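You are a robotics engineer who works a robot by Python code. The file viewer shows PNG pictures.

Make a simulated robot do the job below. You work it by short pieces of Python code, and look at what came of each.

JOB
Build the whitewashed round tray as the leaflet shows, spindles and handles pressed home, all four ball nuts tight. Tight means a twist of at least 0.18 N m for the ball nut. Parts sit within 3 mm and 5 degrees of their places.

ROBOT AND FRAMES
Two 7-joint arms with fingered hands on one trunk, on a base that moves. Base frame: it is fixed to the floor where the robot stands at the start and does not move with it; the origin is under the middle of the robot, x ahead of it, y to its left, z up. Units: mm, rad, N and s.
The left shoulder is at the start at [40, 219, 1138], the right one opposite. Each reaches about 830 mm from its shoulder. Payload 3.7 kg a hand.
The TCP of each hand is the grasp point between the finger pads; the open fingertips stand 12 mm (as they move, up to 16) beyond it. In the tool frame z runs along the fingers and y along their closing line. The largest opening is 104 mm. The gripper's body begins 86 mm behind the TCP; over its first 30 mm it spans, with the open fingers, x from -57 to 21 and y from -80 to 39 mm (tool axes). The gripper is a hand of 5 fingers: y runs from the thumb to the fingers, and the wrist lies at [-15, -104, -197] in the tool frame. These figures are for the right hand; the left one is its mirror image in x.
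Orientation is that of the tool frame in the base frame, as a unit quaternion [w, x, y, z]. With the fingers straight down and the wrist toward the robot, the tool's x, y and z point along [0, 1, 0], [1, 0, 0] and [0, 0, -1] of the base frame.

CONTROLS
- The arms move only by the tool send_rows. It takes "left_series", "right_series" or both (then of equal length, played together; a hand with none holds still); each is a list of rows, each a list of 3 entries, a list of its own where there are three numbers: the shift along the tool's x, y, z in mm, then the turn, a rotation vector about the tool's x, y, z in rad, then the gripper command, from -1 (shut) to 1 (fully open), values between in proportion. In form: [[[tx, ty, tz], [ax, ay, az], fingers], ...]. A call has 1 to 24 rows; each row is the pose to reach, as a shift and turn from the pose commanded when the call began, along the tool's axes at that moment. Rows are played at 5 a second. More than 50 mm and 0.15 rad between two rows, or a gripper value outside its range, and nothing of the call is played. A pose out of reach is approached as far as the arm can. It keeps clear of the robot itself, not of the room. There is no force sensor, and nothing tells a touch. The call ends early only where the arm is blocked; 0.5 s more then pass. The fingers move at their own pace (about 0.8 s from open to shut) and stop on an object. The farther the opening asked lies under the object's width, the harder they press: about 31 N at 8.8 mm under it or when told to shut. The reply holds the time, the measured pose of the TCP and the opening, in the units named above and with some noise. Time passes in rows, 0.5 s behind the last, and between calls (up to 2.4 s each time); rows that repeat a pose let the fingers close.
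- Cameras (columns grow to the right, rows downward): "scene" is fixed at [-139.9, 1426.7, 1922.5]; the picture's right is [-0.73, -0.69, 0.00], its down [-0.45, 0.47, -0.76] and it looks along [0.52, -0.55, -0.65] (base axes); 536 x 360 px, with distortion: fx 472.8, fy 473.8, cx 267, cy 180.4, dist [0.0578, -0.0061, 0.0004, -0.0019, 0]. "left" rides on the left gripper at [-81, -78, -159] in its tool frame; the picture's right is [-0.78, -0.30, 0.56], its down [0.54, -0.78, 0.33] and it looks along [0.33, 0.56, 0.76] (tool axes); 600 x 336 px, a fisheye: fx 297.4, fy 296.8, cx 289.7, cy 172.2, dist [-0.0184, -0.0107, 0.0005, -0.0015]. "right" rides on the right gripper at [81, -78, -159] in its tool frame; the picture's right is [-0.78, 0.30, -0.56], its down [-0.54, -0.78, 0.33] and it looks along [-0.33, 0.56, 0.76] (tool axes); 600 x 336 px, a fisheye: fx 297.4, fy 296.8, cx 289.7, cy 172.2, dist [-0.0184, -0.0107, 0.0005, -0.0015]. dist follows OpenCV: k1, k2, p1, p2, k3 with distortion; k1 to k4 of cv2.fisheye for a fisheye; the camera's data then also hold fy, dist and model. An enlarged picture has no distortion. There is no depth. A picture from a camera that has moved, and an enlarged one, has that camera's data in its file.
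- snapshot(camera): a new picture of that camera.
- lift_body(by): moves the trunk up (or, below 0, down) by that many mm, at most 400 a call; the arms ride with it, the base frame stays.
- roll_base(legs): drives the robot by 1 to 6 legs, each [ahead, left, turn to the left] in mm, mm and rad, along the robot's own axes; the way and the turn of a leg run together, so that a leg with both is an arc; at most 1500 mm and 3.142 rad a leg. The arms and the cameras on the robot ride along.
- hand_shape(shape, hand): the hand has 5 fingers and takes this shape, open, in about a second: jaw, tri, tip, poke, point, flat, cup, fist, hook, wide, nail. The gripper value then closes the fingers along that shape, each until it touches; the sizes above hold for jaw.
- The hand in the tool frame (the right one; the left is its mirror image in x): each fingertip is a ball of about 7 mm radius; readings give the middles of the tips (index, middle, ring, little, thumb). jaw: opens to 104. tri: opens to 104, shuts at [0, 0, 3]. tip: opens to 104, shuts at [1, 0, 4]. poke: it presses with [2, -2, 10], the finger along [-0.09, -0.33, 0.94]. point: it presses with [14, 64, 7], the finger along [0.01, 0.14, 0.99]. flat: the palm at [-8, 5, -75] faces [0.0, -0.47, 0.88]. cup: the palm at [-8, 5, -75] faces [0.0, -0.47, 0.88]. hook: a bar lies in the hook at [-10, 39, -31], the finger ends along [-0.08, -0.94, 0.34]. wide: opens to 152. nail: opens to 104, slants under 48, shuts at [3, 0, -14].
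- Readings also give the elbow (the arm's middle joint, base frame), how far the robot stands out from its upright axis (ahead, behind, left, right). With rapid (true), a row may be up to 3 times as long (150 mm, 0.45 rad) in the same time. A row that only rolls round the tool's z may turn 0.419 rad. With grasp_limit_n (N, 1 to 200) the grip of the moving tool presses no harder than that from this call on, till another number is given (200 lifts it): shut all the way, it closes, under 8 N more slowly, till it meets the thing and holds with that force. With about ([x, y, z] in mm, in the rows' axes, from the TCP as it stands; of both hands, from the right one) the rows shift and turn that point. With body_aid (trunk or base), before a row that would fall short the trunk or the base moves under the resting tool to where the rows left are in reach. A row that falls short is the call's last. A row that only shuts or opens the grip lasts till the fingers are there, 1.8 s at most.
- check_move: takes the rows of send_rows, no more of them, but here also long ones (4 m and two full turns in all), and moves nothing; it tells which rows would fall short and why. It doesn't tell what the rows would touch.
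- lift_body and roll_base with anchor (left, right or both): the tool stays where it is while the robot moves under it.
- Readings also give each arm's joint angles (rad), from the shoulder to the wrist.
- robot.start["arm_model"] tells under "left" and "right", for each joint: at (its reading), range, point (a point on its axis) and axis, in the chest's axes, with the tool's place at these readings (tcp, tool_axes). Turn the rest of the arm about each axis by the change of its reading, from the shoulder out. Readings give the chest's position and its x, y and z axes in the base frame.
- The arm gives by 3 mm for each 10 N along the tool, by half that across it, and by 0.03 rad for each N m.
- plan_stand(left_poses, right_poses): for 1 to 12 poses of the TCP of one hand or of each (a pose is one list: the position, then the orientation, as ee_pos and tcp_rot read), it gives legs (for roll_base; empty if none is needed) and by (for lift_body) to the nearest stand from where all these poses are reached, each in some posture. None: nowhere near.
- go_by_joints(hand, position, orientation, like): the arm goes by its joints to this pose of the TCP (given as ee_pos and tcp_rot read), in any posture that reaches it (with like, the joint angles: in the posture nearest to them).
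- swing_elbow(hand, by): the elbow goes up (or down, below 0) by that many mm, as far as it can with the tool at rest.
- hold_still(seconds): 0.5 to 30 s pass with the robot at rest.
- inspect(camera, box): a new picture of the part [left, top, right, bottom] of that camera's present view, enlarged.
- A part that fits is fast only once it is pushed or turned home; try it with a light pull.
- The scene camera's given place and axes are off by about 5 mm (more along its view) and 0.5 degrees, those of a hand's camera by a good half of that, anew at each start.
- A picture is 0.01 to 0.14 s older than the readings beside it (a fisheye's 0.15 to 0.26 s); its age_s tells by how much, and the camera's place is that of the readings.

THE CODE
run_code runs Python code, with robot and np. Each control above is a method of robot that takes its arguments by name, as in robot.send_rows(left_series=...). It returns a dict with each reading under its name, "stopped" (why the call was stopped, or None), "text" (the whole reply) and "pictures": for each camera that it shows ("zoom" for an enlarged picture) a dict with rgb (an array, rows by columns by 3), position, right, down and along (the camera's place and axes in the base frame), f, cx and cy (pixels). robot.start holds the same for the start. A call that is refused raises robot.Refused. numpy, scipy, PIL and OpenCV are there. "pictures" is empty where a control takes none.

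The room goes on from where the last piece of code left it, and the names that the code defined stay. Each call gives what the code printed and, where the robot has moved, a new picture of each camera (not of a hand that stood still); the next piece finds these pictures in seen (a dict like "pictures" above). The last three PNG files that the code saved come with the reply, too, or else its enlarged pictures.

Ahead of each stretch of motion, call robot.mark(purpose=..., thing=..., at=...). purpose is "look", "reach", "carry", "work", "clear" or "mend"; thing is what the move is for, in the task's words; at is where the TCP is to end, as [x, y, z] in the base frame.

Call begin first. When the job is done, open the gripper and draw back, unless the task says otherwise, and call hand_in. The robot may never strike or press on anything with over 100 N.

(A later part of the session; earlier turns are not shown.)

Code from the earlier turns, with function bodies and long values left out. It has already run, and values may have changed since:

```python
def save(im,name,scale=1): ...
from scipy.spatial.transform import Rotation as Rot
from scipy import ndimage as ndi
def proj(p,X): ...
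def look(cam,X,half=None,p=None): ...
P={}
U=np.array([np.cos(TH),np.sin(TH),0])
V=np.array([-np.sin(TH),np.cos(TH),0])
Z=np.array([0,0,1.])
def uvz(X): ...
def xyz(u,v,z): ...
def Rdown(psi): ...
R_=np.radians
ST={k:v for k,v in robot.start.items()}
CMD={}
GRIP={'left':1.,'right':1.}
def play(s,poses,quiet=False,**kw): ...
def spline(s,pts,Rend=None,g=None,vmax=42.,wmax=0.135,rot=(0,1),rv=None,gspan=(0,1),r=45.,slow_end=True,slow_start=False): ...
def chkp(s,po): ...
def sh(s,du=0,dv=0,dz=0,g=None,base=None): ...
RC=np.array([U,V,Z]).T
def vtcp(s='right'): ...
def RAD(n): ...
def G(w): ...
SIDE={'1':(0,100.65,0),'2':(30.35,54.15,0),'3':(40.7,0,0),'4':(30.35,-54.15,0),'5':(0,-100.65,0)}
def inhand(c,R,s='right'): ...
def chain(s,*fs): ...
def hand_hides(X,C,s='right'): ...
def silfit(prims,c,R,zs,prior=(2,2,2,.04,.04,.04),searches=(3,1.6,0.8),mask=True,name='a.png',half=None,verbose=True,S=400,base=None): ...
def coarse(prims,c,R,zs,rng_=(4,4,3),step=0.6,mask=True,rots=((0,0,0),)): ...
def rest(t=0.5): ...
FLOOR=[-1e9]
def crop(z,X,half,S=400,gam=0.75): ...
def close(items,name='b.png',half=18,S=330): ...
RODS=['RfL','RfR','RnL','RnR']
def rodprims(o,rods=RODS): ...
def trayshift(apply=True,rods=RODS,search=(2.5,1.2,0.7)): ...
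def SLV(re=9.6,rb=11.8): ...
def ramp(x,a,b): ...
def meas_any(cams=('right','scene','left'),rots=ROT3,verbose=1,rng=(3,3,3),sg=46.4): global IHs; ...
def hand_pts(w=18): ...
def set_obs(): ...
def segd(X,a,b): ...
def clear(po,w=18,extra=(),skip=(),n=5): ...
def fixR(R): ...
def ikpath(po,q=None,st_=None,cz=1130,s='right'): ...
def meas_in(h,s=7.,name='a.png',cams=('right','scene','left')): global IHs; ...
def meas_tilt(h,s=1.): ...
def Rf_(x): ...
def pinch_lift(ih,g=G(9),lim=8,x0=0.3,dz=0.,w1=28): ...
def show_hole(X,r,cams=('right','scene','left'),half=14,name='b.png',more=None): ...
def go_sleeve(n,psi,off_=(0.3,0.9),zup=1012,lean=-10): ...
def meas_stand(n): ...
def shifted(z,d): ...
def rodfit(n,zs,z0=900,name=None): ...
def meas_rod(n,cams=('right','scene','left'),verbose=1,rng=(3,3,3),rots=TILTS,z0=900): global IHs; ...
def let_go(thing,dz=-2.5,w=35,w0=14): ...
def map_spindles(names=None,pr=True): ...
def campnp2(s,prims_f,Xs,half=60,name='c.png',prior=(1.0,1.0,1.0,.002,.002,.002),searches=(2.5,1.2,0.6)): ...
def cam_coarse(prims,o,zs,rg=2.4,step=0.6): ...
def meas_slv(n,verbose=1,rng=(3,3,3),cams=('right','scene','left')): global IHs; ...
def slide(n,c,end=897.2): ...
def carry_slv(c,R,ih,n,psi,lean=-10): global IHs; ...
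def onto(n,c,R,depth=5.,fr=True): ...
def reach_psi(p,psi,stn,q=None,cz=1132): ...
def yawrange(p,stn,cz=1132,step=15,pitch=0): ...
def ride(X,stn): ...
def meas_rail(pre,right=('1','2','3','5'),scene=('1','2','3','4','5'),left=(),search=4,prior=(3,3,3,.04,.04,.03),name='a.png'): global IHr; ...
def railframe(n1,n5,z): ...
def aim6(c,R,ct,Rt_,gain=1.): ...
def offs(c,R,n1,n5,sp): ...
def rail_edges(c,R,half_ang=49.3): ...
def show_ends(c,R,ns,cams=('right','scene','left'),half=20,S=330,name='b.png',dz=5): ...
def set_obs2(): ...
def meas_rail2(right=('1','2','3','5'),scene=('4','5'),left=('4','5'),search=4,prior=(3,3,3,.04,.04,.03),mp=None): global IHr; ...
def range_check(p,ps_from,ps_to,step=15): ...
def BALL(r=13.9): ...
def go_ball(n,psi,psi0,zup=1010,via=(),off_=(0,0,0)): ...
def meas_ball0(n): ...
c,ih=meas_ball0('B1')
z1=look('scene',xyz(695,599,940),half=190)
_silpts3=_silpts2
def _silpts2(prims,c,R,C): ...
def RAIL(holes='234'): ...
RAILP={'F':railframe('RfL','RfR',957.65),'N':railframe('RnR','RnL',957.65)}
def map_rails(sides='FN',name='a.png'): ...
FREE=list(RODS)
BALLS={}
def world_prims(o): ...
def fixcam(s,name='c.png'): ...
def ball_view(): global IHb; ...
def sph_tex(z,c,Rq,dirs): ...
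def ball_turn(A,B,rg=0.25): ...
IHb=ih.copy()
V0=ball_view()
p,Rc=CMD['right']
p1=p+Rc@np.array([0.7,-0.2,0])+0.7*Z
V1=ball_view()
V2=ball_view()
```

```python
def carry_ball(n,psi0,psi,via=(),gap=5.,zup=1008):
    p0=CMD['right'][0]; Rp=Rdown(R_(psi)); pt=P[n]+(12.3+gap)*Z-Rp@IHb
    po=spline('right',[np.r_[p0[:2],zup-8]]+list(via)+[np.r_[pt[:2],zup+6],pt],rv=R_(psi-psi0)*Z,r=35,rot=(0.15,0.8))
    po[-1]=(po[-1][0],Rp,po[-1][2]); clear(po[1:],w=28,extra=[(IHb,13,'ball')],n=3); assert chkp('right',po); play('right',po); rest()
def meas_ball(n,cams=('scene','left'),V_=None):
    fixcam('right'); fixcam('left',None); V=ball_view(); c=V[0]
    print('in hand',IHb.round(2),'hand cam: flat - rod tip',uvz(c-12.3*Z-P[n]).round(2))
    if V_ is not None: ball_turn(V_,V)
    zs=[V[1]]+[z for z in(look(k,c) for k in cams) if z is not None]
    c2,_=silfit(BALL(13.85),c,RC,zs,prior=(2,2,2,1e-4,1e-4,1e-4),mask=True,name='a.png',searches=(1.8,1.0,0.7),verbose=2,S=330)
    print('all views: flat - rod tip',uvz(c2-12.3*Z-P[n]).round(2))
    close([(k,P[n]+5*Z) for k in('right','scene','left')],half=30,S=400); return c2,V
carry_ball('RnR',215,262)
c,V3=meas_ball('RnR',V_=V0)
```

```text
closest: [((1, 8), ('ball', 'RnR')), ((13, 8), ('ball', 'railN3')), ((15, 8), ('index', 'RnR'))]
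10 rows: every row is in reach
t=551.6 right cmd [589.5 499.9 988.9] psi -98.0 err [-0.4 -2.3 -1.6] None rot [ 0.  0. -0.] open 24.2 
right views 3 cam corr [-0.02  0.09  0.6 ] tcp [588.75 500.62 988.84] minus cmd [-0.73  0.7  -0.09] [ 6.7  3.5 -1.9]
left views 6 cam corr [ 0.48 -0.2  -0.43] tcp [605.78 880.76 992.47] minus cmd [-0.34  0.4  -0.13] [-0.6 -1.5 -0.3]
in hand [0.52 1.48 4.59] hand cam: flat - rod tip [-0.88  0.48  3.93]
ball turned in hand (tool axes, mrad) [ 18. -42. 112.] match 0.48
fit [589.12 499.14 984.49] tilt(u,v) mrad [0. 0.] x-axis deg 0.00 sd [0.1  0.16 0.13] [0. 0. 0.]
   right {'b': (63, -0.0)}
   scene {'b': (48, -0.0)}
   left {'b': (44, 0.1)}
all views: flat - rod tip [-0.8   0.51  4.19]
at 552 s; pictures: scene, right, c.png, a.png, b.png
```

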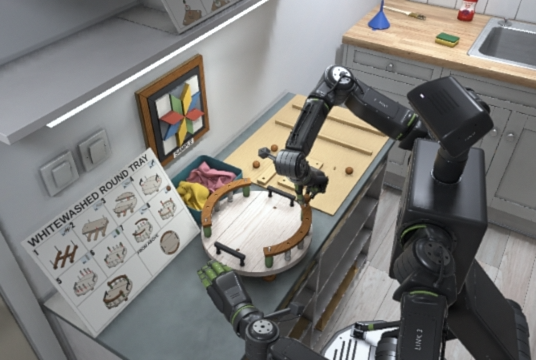

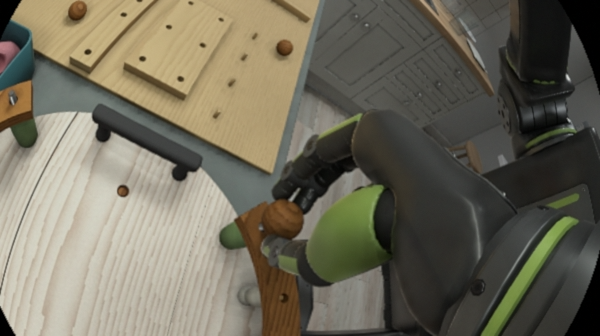

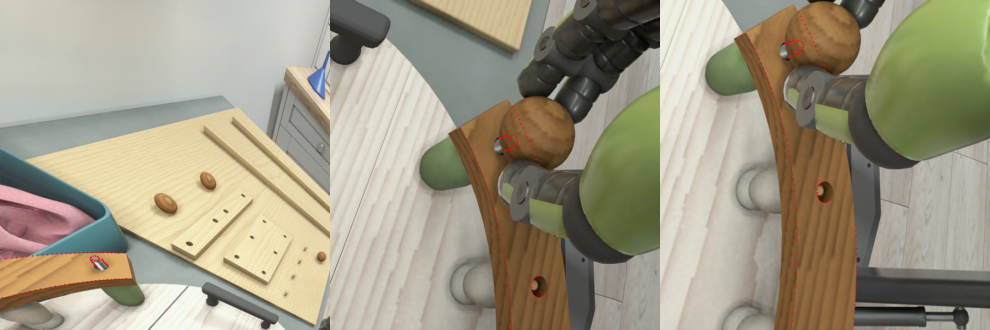

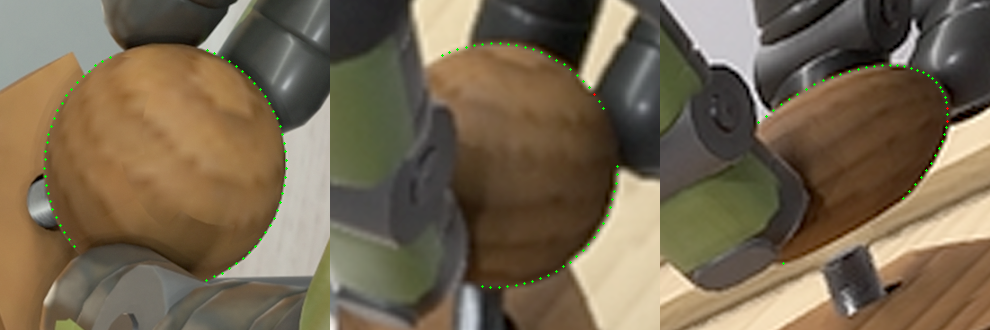

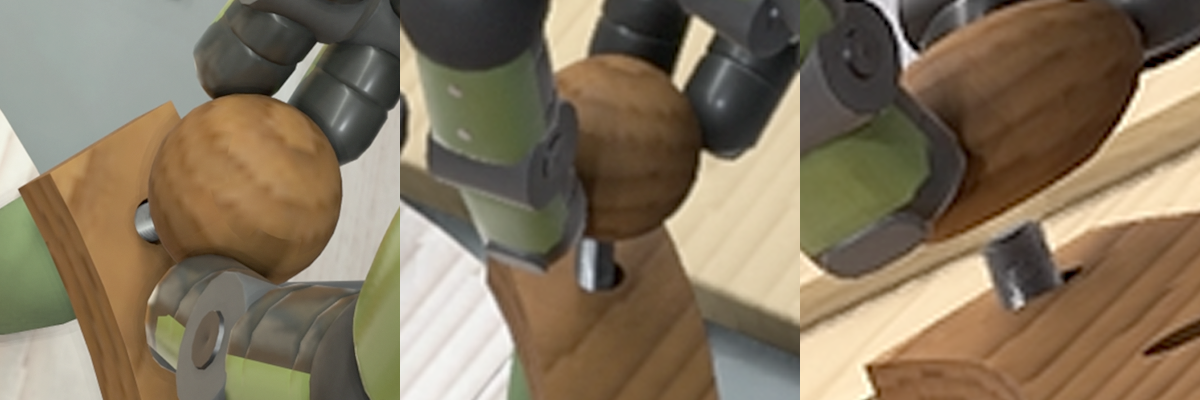

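```python
def ball_z(n,cams=('scene','left'),fix=True,name='a.png'):
    if fix: fixcam('right',None); fixcam('left',None)
    V=ball_view(); c=V[0]; zs=[V[1]]+[z for z in(look(k,c) for k in cams) if z is not None]
    c2,_=silfit(BALL(13.85),c,RC,zs,prior=(2,2,2,1e-4,1e-4,1e-4),mask=True,name=name,searches=(1.8,1.0,0.7),verbose=0,S=330)
    print('flat - rod tip',uvz(c2-12.3*Z-P[n]).round(2),'in hand',IHb.round(2),np.array(ST['right_fingertips'])[[0,1,4]].tolist()); return c2,V
d=P['RnR']+12.3*Z-c; p0,R0=CMD['right']; g=GRIP['right']; lat=np.r_[d[:2]*0.9,0]
play('right',[(p0+lat+k*Z,R0,g) for k in(-1.5,d[2]+0.3,d[2]-1.5,d[2]-3)]); rest()
c,V4=ball_z('RnR'); ball_turn(V3,V4,0.1)
close([(k,P['RnR']+5*Z) for k in('right','scene','left')],half=30,S=400)
```

```text
t=553.4 right cmd [590.2 499.5 981.7] psi -98.0 err [-0.7 -0.3 -0. ] None rot [ 0.  0. -0.] open 21.8 
right views 2 cam corr [ 0.07  0.06 -0.17] tcp [589.59 500.19 981.85] minus cmd [-0.61  0.73  0.11] [ 3.4  1.5 -0.8]
left views 6 cam corr [ 0.58 -0.22 -0.34] tcp [605.81 880.64 992.55] minus cmd [-0.31  0.28 -0.05] [-0.4 -1.5 -0.7]
flat - rod tip [ 0.21  0.58 -2.42] in hand [0.76 0.76 3.88] [[8.0, 18.6, 4.0], [-8.8, 18.4, 3.0], [0.8, -18.5, 3.3]]
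ball turned in hand (tool axes, mrad) [-23.  -0.  -2.] match 0.97
at 554 s; pictures: scene, right, a.png, b.png
```

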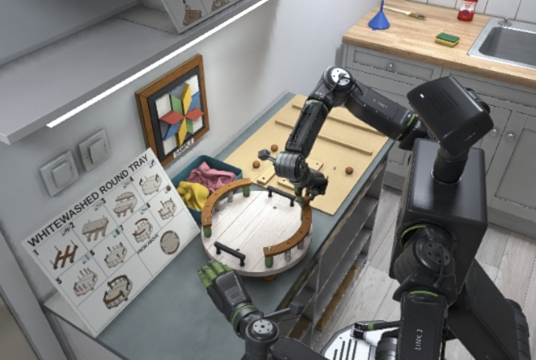

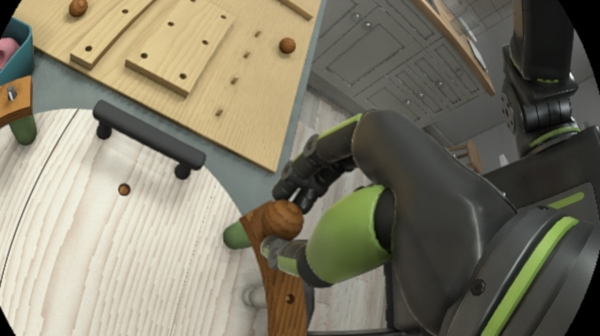

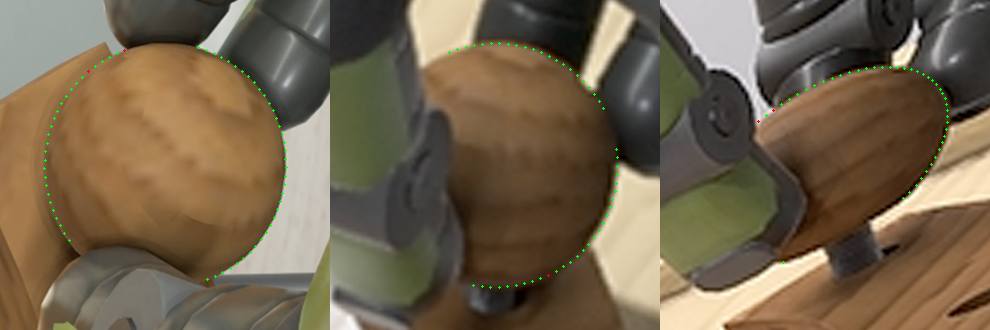

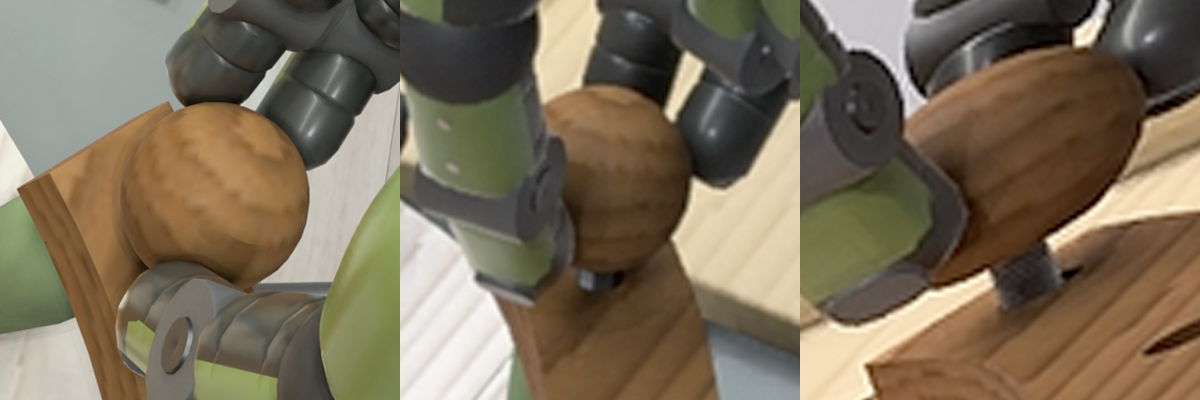

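```python
play('right',[sh('right',0,-0.3,-1.3),sh('right',0,-0.3,-2.5)]); rest()
c,V5=ball_z('RnR'); ball_turn(V4,V5,0.1)
```

```text
t=554.8 right cmd [590.2 499.2 979.2] psi -98.0 err [-1.3 -0.6 -0.7] None rot [ 0.  0. -0.] open 22.5 
right views 2 cam corr [ 0.19  0.21 -0.17] tcp [589.15 500.32 978.56] minus cmd [-1.04  1.16 -0.68] [ 1.7 -0.  -1.8]
left views 6 cam corr [ 0.45 -0.2  -0.37] tcp [605.77 880.62 992.51] minus cmd [-0.35  0.26 -0.09] [-0.5 -1.4 -0.5]
flat - rod tip [ 0.07  0.94 -5.54] in hand [0.93 0.59 3.85] [[8.0, 18.6, 4.0], [-7.5, 17.1, 2.1], [1.0, -19.5, 2.5]]
ball turned in hand (tool axes, mrad) [24. 21. -7.] match 0.97
at 555 s; pictures: scene, right, a.png
```

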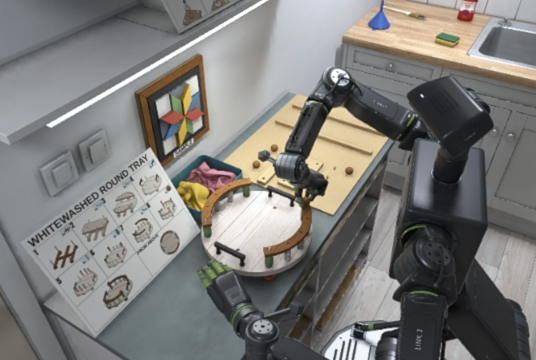

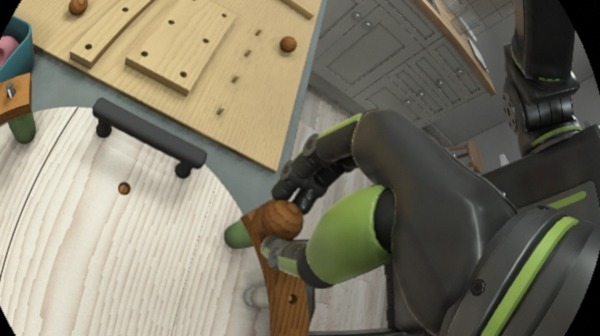

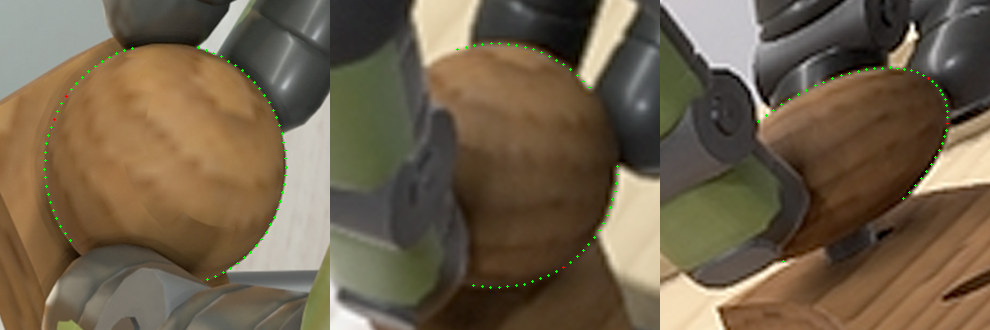

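```python
play('right',[sh('right',0.2,-0.5,-1.5),sh('right',0.2,-0.5,-3)]); rest()
c,V6=ball_z('RnR'); ball_turn(V5,V6,0.1)
```

```text
t=556.0 right cmd [590.4 498.7 976.2] psi -98.0 err [-1.8 -0.1 -0.4] None rot [ 2. -0. -0.] open 23.1 
right views 2 cam corr [0.71 0.57 1.  ] tcp [589.65 500.06 977.15] minus cmd [-0.75  1.4   0.91] [ 1.  -0.4 -0.8]
left views 6 cam corr [ 0.42 -0.3  -0.38] tcp [605.56 880.8  992.56] minus cmd [-0.56  0.43 -0.04] [-0.5 -1.7 -0.4]
flat - rod tip [ 0.11  0.77 -6.56] in hand [0.58 0.44 3.27] [[8.8, 18.5, 2.7], [-9.2, 17.5, 4.6], [0.7, -18.5, 2.9]]
ball turned in hand (tool axes, mrad) [-7.  9. 10.] match 0.98
at 556 s; pictures: scene, a.png
```

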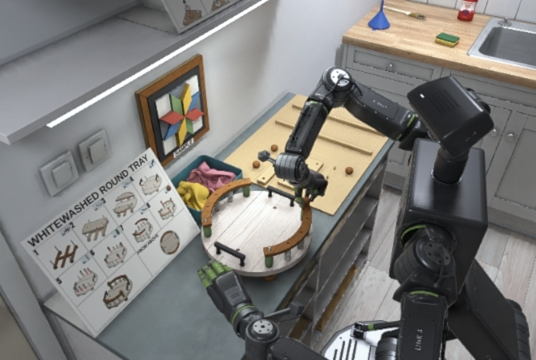

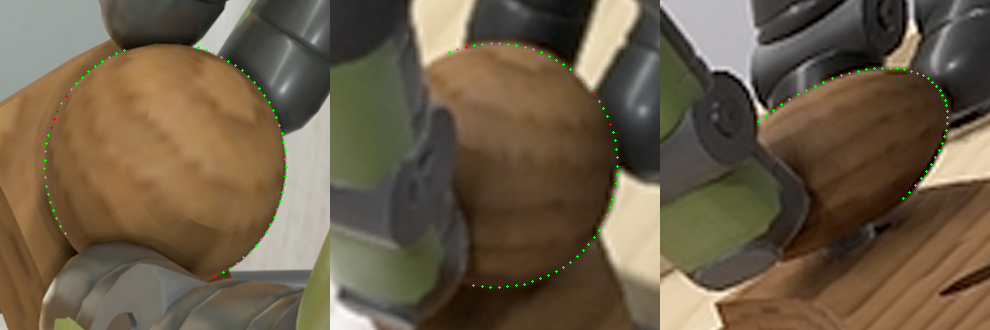

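```python
PSI={'v':262.}
def roll(to,g=None,step=23.9):
    """rows that only roll about the tool's z, from the commanded pose"""
    p,R=CMD['right']; d=to-PSI['v']; n=int(np.ceil(abs(d)/step-1e-6)); g=GRIP['right'] if g is None else g
    return [(p.copy(),R@Rot.from_rotvec([0,0,-R_(d*k/n)]).as_matrix(),g) for k in range(1,n+1)]
robot.mark(purpose='work',thing='ball nut',at=[float(x) for x in np.r_[P['RnR'][:2],973.3]])
po=chain('right',[sh('right',0.3,-0.8,0)],lambda s:roll(23))
assert chkp('right',po)
play('right',po); PSI['v']=23.; rest()
print(ST['right_joint angles'])
c,V7=ball_z('RnR'); ball_turn(V6,V7,0.3)
close([(k,P['RnR']+5*Z) for k in('right','scene','left')],half=30,S=400)
```

```text
11 rows: right hand would fall short: row 9, 10, 11 (row 9: joint 6, 7 at its end (1 is at the shoulder); short by 1.0 mm and 2.635 rad; another posture of the arm reaches the last pose; with body_aid the robot looks for a place from which the rows are in reach)
Traceback (most recent call last):
  File "code237", line 9, in <module>
    assert chkp('right',po)
           ~~~~^^^^^^^^^^^^
AssertionError
at 556 s; pictures: scene
```

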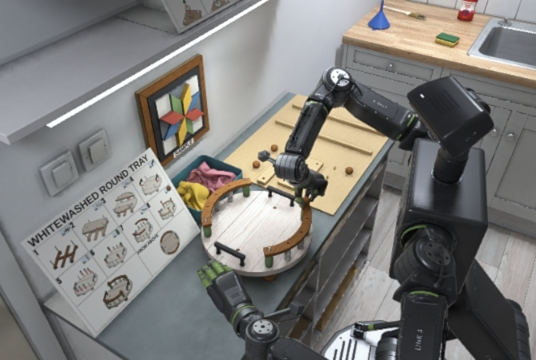

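```python
def rel(s,poses):
    p0,R0=CMD[s]; out=[]; prev=np.zeros(3)
    for p,R,g in poses:
        rv=Rot.from_matrix(R0.T@R).as_rotvec(); a=np.linalg.norm(rv); ax_=rv/a if a>1e-6 else (prev/np.linalg.norm(prev) if np.linalg.norm(prev)>1e-6 else np.zeros(3))
        rv=min((ax_*(a+2*np.pi*k) for k in(-2,-1,0,1)),key=lambda w:np.linalg.norm(w-prev)); prev=rv
        sft=R0.T@(p-p0); out.append([[float(x) if abs(x)>1e-7 else 0.0 for x in sft],[float(x) if abs(x)>1e-7 else 0.0 for x in rv],float(np.clip(g,-1,1))])
    return out
po=chain('right',[sh('right',0.3,-0.8,0)],lambda s:roll(-120.4))
print([round(r[1][2],2) for r in rel('right',po)])
chkp('right',po)
```

```text
[0.0, 0.42, 0.83, 1.25, 1.67, 2.09, 2.5, 2.92, 3.34, 3.75, 4.17, 4.59, 5.01, 5.42, 5.84, 6.26, 6.67]
17 rows: right hand would fall short: row 17 (row 17: joint 3, 7 at its end (1 is at the shoulder); short by 2.0 mm and 0.14 rad; another posture of the arm reaches the last pose; with body_aid the robot looks for a place from which the rows are in reach)
at 556 s; pictures: scene
```

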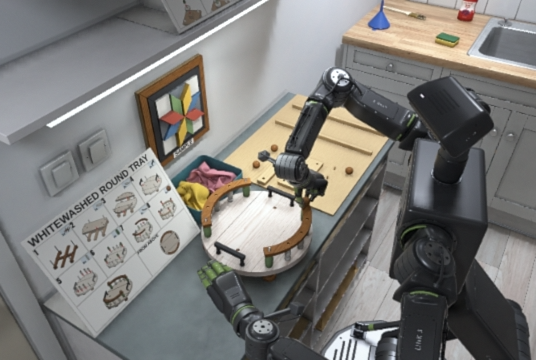

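```python
po=chain('right',[sh('right',0.3,-0.8,0)],lambda s:roll(22,step=16.1))
play('right',po); PSI['v']=22.; rest()
print(ST['right_joint angles'])
trayshift(apply=False,rods=['RfL','RfR','RnL'])
c,V7=ball_z('RnR'); ball_turn(V6,V7,0.3)
close([(k,P['RnR']+5*Z) for k in('right','scene','left')],half=30,S=400)
```

```text
t=560.5 right cmd [590.7 497.9 976.2] psi 22.0 err [ 0.  -0.5  1.2] None rot [-1. -7. -0.] open 21.7 
[2.358, 0.463, -2.149, 2.435, 1.21, -1.063, 1.908]
tray moved [-0.02 -0.06 -0.  ] mrad 0.3
right views 8 cam corr [-0.38 -0.65 -0.68] tcp [589.8  497.02 976.47] minus cmd [-0.9  -0.84  0.23] [ 1.5  0.6 -0.1]
left views 6 cam corr [-0.36 -0.   -0.33] tcp [605.48 880.23 992.91] minus cmd [-0.64 -0.13  0.31] [ 0.2 -1.8 -0.9]
flat - rod tip [ 0.13  0.37 -7.4 ] in hand [2.29 0.27 2.41] [[8.0, 18.1, 4.0], [-8.5, 17.5, 2.5], [0.3, -18.5, 3.3]]
numpy/lib/_function_base_impl.py:571: RuntimeWarning: Mean of empty slice.
  avg = a.mean(axis, **keepdims_kw)
numpy/_core/_methods.py:136: RuntimeWarning: invalid value encountered in divide
  ret = um.true_divide(
numpy/lib/_function_base_impl.py:3057: RuntimeWarning: Degrees of freedom <= 0 for slice
  c = cov(x, y, rowvar, dtype=dtype)
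numpy/lib/_function_base_impl.py:2914: RuntimeWarning: divide by zero encountered in divide
  c *= np.true_divide(1, fact)
numpy/lib/_function_base_impl.py:2914: RuntimeWarning: invalid value encountered in multiply
  c *= np.true_divide(1, fact)
ball turned in hand (tool axes, mrad) [-300. -300. -300.] match nan
at 561 s; pictures: scene, right, a.png, b.png
```

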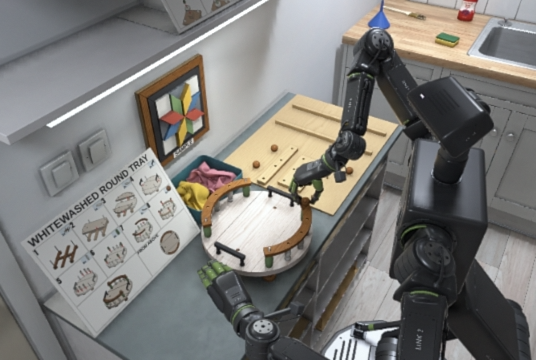

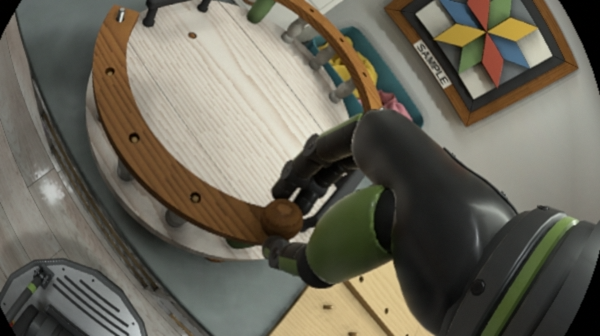

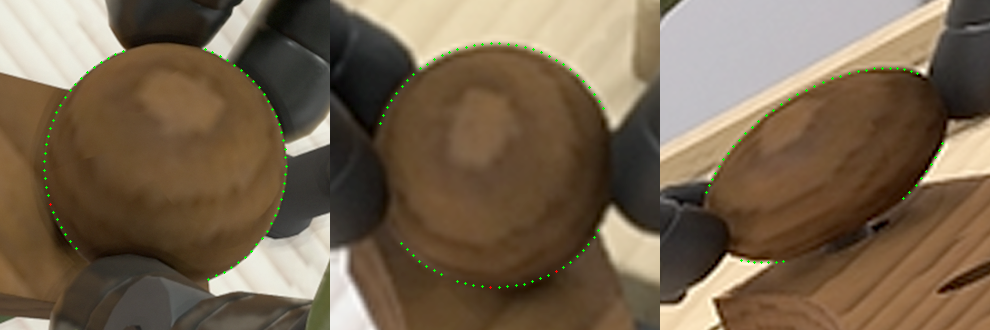

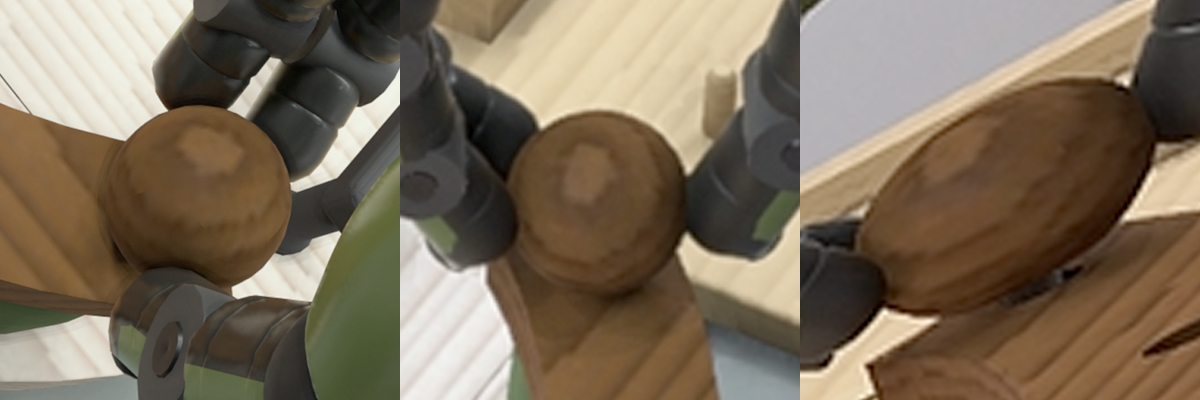

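```python
from scipy.optimize import minimize
def ball_turn(A,B,rg=0.15,zr=None,quiet=False):
    (ca,za,(pa,Ra)),(cb,zb,(pb,Rb))=A,B; d=np.random.default_rng(0).normal(size=(9000,3)); d/=np.linalg.norm(d,axis=1)[:,None]
    wa=Ra.T@(za['position']-ca); wa/=np.linalg.norm(wa); wb=Rb.T@(zb['position']-cb); wb/=np.linalg.norm(wb); vis=lambda e,w:(e@w>0.5)&~((e[:,1]<-0.72)&(e[:,2]>-0.62))
    d=d[vis(d,wa)]; ga,uva=sph_tex(za,ca,Ra,d); ta=ndi.map_coordinates(ga,[uva[:,1],uva[:,0]],order=1); gb,_=sph_tex(zb,cb,Rb,d)
    def sc(x):
        e=(Rot.from_rotvec([x[0],x[1],0])*Rot.from_rotvec([0,0,x[2]])).apply(d); ok=vis(e,wb)
        if ok.sum()<250: return 0.
        uv=proj(zb,cb+13.85*e[ok]@Rb.T); tb=ndi.map_coordinates(gb,[uv[:,1],uv[:,0]],order=1,mode='nearest'); return -np.corrcoef(ta[ok],tb)[0,1]*min(1,(ok.sum()/1200))**0.5
    gr=np.arange(-rg,rg+.01,0.05); gz=gr if zr is None else np.arange(zr[0],zr[1],0.04); L=sorted((sc((a,b,e)),(a,b,e)) for a in gr for b in gr for e in gz)
    f=minimize(sc,np.array(L[0][1]),method='Nelder-Mead',options={'xatol':1e-3,'fatol':1e-4,'initial_simplex':np.array(L[0][1])+np.r_[np.zeros((1,3)),np.eye(3)*0.03]})
    if not quiet: print('ball in hand: tilt mrad',(f.x[:2]*1000).round(0),'turn about tool z deg %.1f'%np.degrees(f.x[2]),'match %.2f'%-f.fun)
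    return f.x
ball_turn(V6,V7,0.1,(-3.1,3.1))
save(np.hstack([crop(v[1],v[0],18,400) for v in(V0,V6,V7)]),'a.png')
```

```text
ball in hand: tilt mrad [-8. -3.] turn about tool z deg -60.7 match 0.53
at 561 s; pictures: a.png
```

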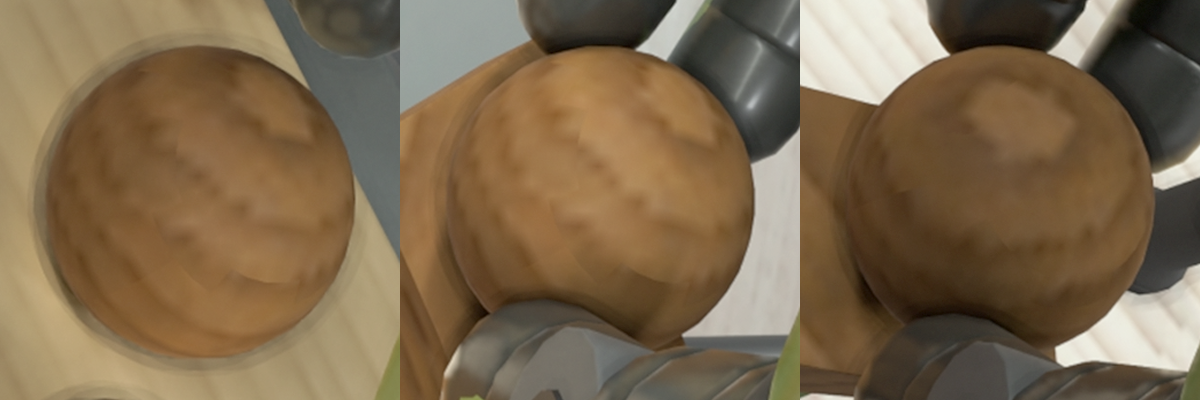

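```python
def stroke(hi,lo,dz=-1.0,duv=(0,0),lim=14,wopen=38,wshut=20,step=23.95):
    keep=PSI['v']
    def back(s): return roll(hi,step=23.95)
    def fwd(s):
        PSI['v']=hi; return roll(lo,step=step)
    try: po=chain('right',[sh('right',g=G(wopen))],lambda s:[sh(s,duv[0],duv[1],dz)],back,lambda s:[sh(s,g=G(wshut))],fwd)
    finally: PSI['v']=keep
    if len(po)>24:
        k=[i for i,q in enumerate(po) if q[2]==G(wshut)][0]; play('right',po[:k],quiet=True); play('right',po[k:],grasp_limit_n=lim)
    else: play('right',po,grasp_limit_n=lim)
    PSI['v']=lo; rest()
def after(n,Vp,others):
    trayshift(apply=False,rods=others); c,V=ball_z(n); x=ball_turn(Vp,V,0.05,(-3.14,3.14)); return c,V
stroke(261,22,dz=-1.0,duv=(0,0.5))
c,V8=after('RnR',V7,['RfL','RfR','RnL'])
```

```text
t=569.8 right cmd [590.7 498.4 975.2] psi 22.0 err [-1.6  0.3 -1.4] None rot [-1. -2.  2.] open 22.3 
tray moved [-0.01 -0.04 -0.  ] mrad 0.3
right views 8 cam corr [ 0.02 -0.25  0.34] tcp [589.22 498.34 974.59] minus cmd [-1.47 -0.03 -0.65] [-0.4  0.2  2.7]
left views 6 cam corr [-0.24 -0.09  0.03] tcp [605.76 880.4  992.68] minus cmd [-0.36  0.04  0.08] [-0.  -1.4 -0.4]
flat - rod tip [ 0.1   0.45 -8.08] in hand [0.9  0.39 1.35] [[7.8, 17.0, 4.0], [-9.0, 17.5, 4.3], [0.3, -18.5, 3.3]]
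ball in hand: tilt mrad [ 7. -5.] turn about tool z deg -124.1 match 0.58
at 570 s; pictures: scene, a.png
```

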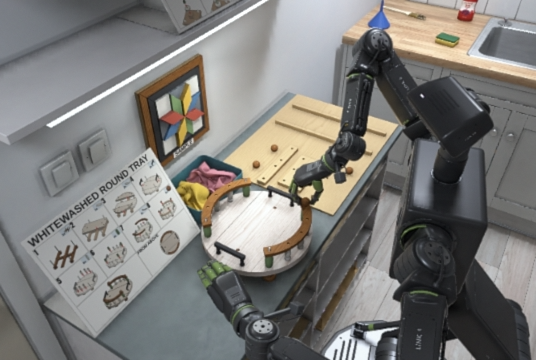

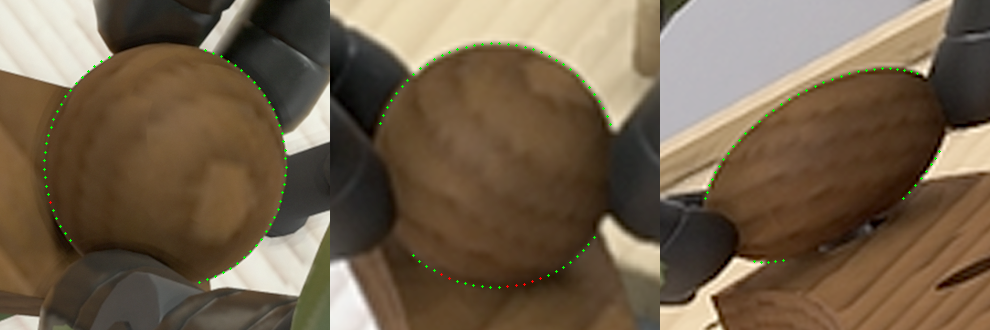

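```python
stroke(261,-49,dz=0.0,duv=(0.3,0))
c,V9=after('RnR',V8,['RfL','RfR','RnL']); print(ST['right_joint angles'])
assert c[2]-12.3-968>-9.4
stroke(261,-49,dz=-0.7)
c,V10=after('RnR',V9,['RfL','RfR','RnL'])
```

```text
t=579.4 right cmd [591.  498.4 975.2] psi -49.0 err [-1.   0.8  0.7] None rot [ 2. -1.  1.] open 20.5 
tray moved [-0.01 -0.03  0.  ] mrad 0.2
right views 3 cam corr [ 0.46 -0.34  1.  ] tcp [589.76 499.36 976.63] minus cmd [-1.24  1.    1.39] [ 0.4  1.2 -0.5]
left views 6 cam corr [-0.33 -0.26  0.08] tcp [605.37 880.31 992.69] minus cmd [-0.75 -0.05  0.09] [ 0.1 -1.7 -0.9]
flat - rod tip [-0.09  0.78 -8.4 ] in hand [ 0.38 -0.25  4.26] [[9.6, 16.4, 4.1], [-9.3, 16.8, 3.9], [0.4, -20.1, 3.3]]
ball in hand: tilt mrad [-50.  58.] turn about tool z deg 6.3 match 0.47
[2.281, 0.086, -2.058, 2.051, 1.869, -1.559, 2.782]
t=589.5 right cmd [591.  498.4 974.5] psi -49.0 err [-0.4  0.1  0.9] None rot [ 2. -1.  1.] open 20.4 
tray moved [-0.01 -0.03  0.  ] mrad 0.2
right views 3 cam corr [-0.27  0.34  1.04] tcp [589.87 499.33 975.64] minus cmd [-1.13  0.97  1.1 ] [0.9 3.3 0.5]
left views 6 cam corr [-0.16 -0.4   0.11] tcp [605.6  880.47 992.52] minus cmd [-0.52  0.1  -0.07] [-0.1 -1.6 -0.8]
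flat - rod tip [-0.09  0.67 -9.18] in hand [ 0.03 -0.11  4.32] [[8.9, 16.8, 4.4], [-9.1, 17.7, 4.2], [0.2, -20.6, 3.6]]
ball in hand: tilt mrad [-58.  51.] turn about tool z deg 6.1 match 0.49
at 590 s; pictures: scene, right, a.png
```

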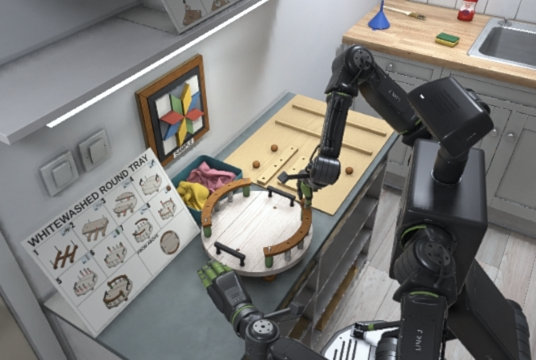

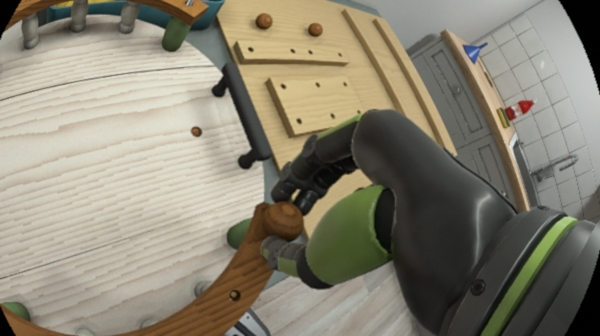

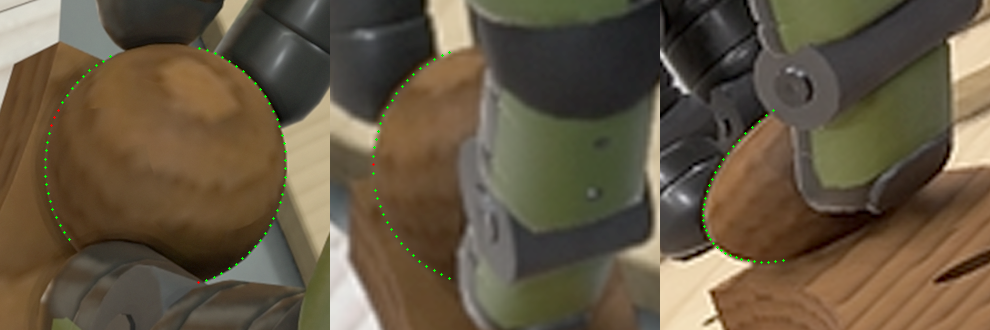

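```python
def cap(V):
    c,z,(p,Rt)=V; th=np.radians(np.arange(6,72,2.)); az=np.radians(np.arange(0,360,2.)); T,A=np.meshgrid(th,az,indexing='ij')
    n=np.sin(T)[...,None]*(np.cos(A)[...,None]*U+np.sin(A)[...,None]*V_)+np.cos(T)[...,None]*Z
    w=z['position']-c; w=w/np.linalg.norm(w); ok=n@w>0.42; nt=n@Rt
    if z['cam']=='right': ok&=~((nt[...,1]<-0.66)&(nt[...,2]>-0.68))
    uv=proj(z,c+13.85*n); s=z['f']/np.linalg.norm(z['position']-c); g=ndi.gaussian_filter(np.log(z['rgb'].astype(float).mean(2)+5),0.25*s); t=ndi.map_coordinates(g,[uv[...,1],uv[...,0]],order=1,mode='nearest')
    Bm=np.stack([np.ones_like(t)]+[n[...,i] for i in range(3)]+[n[...,i]*n[...,j] for i in range(3) for j in range(i,3)],-1); W=np.sqrt(np.sin(T))
    k=np.linalg.lstsq((Bm*W[...,None])[ok],(t*W)[ok],rcond=None)[0]; return np.clip(t-Bm@k,-0.15,0.15)*ok*W,ok
def cap_turn(A,B,quiet=False):
    (a,oa),(b,ob)=cap(A),cap(B); sc=[]
    for k in range(180):
        b2,o2=np.roll(b,k,1),np.roll(ob,k,1); m=oa&o2; sc.append((a[m]*b2[m]).sum()/np.sqrt((a[m]**2).sum()*(b2[m]**2).sum()+1e-12))
    sc=np.array(sc); k=sc.argmax(); y0,y1,y2=sc[k-1],sc[k],sc[(k+1)%180]; d=(k+0.5*(y0-y2)/(y0-2*y1+y2))*2
    if not quiet: print('ball turned clockwise by %.1f deg (mod 360), match %.2f'%(d,y1))
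    return d
V_=xyz(0,1,0)
Vs=[V6,V7,V8,V9,V10]
for a,b in zip(Vs,Vs[1:]): cap_turn(a,b)
save(np.hstack([crop(v[1],v[0],18,260) for v in Vs]),'a.png')
print(type(V))
```

```text
ball turned clockwise by 178.8 deg (mod 360), match 0.87
ball turned clockwise by 235.8 deg (mod 360), match 0.86
ball turned clockwise by 281.6 deg (mod 360), match 0.86
ball turned clockwise by 300.0 deg (mod 360), match 0.80
<class 'numpy.ndarray'>
at 590 s; pictures: a.png
```

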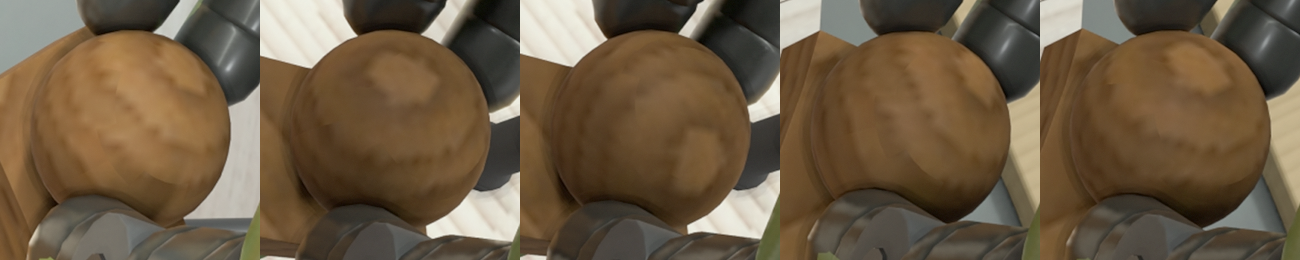

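```python
def after(n,Vp,others):
    trayshift(apply=False,rods=others); c,Vn=ball_z(n); cap_turn(Vp,Vn)
    p,Rt=vtcp(); print('yaw minus cmd mrad %.1f'%(1000*Rot.from_matrix(Rt@CMD['right'][1].T).as_rotvec()[2])); return c,Vn
stroke(261,-49,dz=-1.0,duv=(0.2,-0.2))
c,V11=after('RnR',V10,['RfL','RfR','RnL'])
```

```text
t=599.6 right cmd [591.2 498.2 973.5] psi -49.0 err [-1.6 -0.4  0.9] None rot [-2.  1. -2.] open 22.6 
tray moved [-0.   -0.03  0.  ] mrad 0.1
right views 3 cam corr [-0.1   1.09  0.33] tcp [589.1  499.31 974.9 ] minus cmd [-2.1   1.15  1.36] [-2.4  1.3  0.1]
left views 6 cam corr [-0.28 -0.24  0.04] tcp [605.36 880.49 992.64] minus cmd [-0.76  0.13  0.04] [-0.  -1.9 -0.6]
flat - rod tip [ -0.1    0.72 -10.08] in hand [ 1.02 -0.03  3.82] [[9.5, 16.9, 3.9], [-8.8, 17.0, 3.5], [0.2, -19.8, 2.7]]
ball turned clockwise by 305.6 deg (mod 360), match 0.85
yaw minus cmd mrad 0.1
at 600 s; pictures: scene, a.png
```

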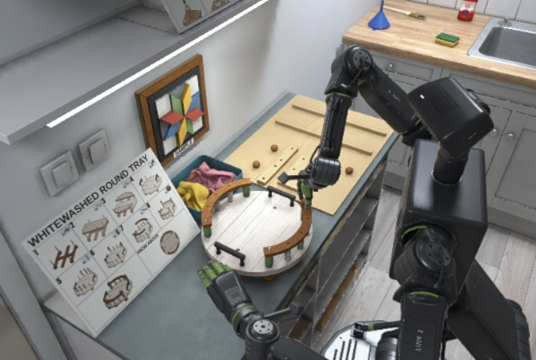

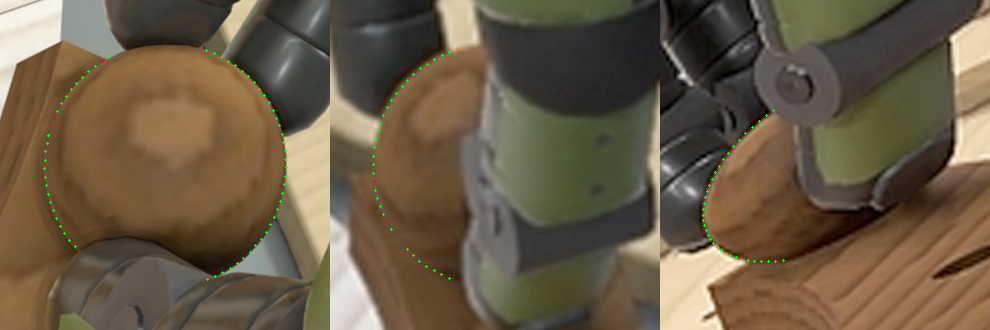

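```python
stroke(189,22,dz=-0.6,duv=(0.0,0.2),lim=20,wshut=19)
c,V12=after('RnR',V11,['RfL','RfR','RnL'])
close([(k,P['RnR']) for k in('right','scene','left')],half=30,S=400)
```

```text
t=606.9 right cmd [591.2 498.4 972.9] psi 22.0 err [-2.4  0.7 -0.1] None rot [ 7. -1.  0.] open 21.9 
tray moved [ 0.06  0.01 -0.  ] mrad -0.4
right views 8 cam corr [-0.84  0.1   1.97] tcp [588.23 499.   974.87] minus cmd [-2.97  0.64  1.93] [1.8 2.1 1.1]
left views 6 cam corr [-0.31 -0.22  0.93] tcp [604.39 880.84 992.96] minus cmd [-1.73  0.48  0.36] [ 0.6 -3.2 -0. ]
flat - rod tip [ -0.05   0.14 -11.18] in hand [0.33 0.17 3.29] [[7.8, 17.1, 4.2], [-9.5, 16.7, 3.1], [0.4, -18.3, 3.0]]
ball turned clockwise by 161.4 deg (mod 360), match 0.82
yaw minus cmd mrad 1.1
at 607 s; pictures: scene, right, a.png, b.png
```

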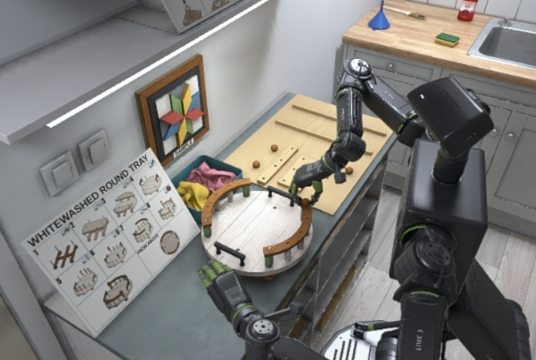

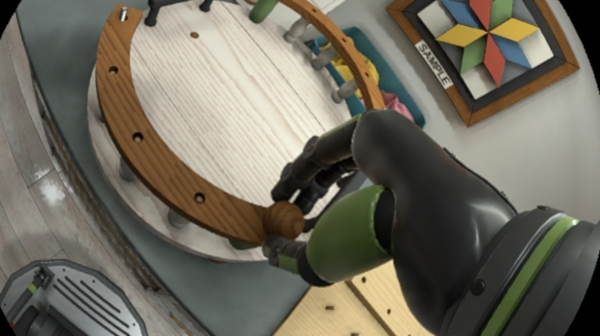

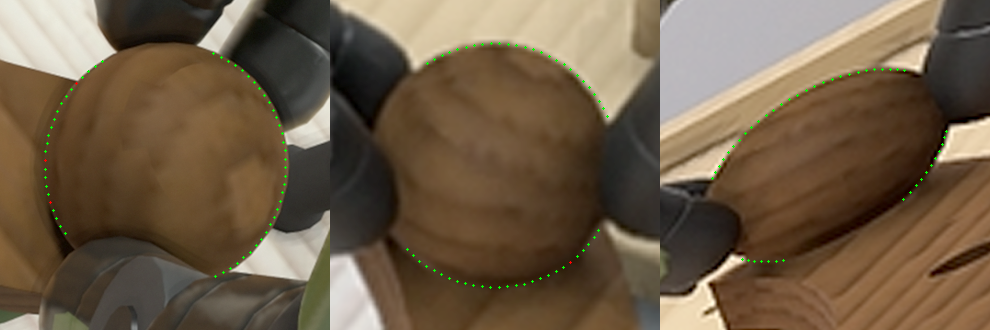

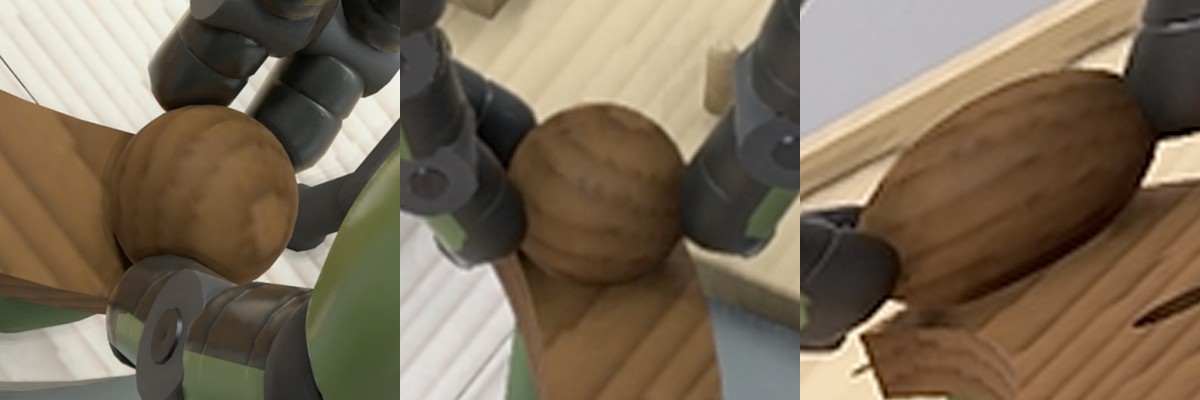

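```python
play('right',roll(-49,step=18)); PSI['v']=-49.; rest()
c,V13=after('RnR',V12,['RfL','RfR','RnL'])
close([(k,P['RnR']) for k in('right','scene','left')],half=30,S=400)
```

```text
t=608.7 right cmd [591.2 498.4 972.9] psi -49.0 err [-0.9  1.3  0.3] None rot [ 1. -2. -6.] open 21.8 
tray moved [ 0.05 -0.01 -0.  ] mrad -0.2
right views 3 cam corr [-0.79  0.19  0.37] tcp [589.64 500.32 973.78] minus cmd [-1.56  1.96  0.85] [ 0.1 -1.4 -5.2]
left views 6 cam corr [-0.79  0.6   0.17] tcp [605.03 881.01 992.34] minus cmd [-1.08  0.65 -0.26] [-0.6 -2.5 -0.3]
flat - rod tip [ -0.4    0.78 -10.66] in hand [-0.72  0.58  4.13] [[8.4, 15.8, 3.4], [-7.9, 18.0, 3.3], [0.5, -18.4, 2.1]]
ball turned clockwise by 22.2 deg (mod 360), match 0.88
yaw minus cmd mrad -5.2
at 609 s; pictures: scene, right, a.png, b.png
```

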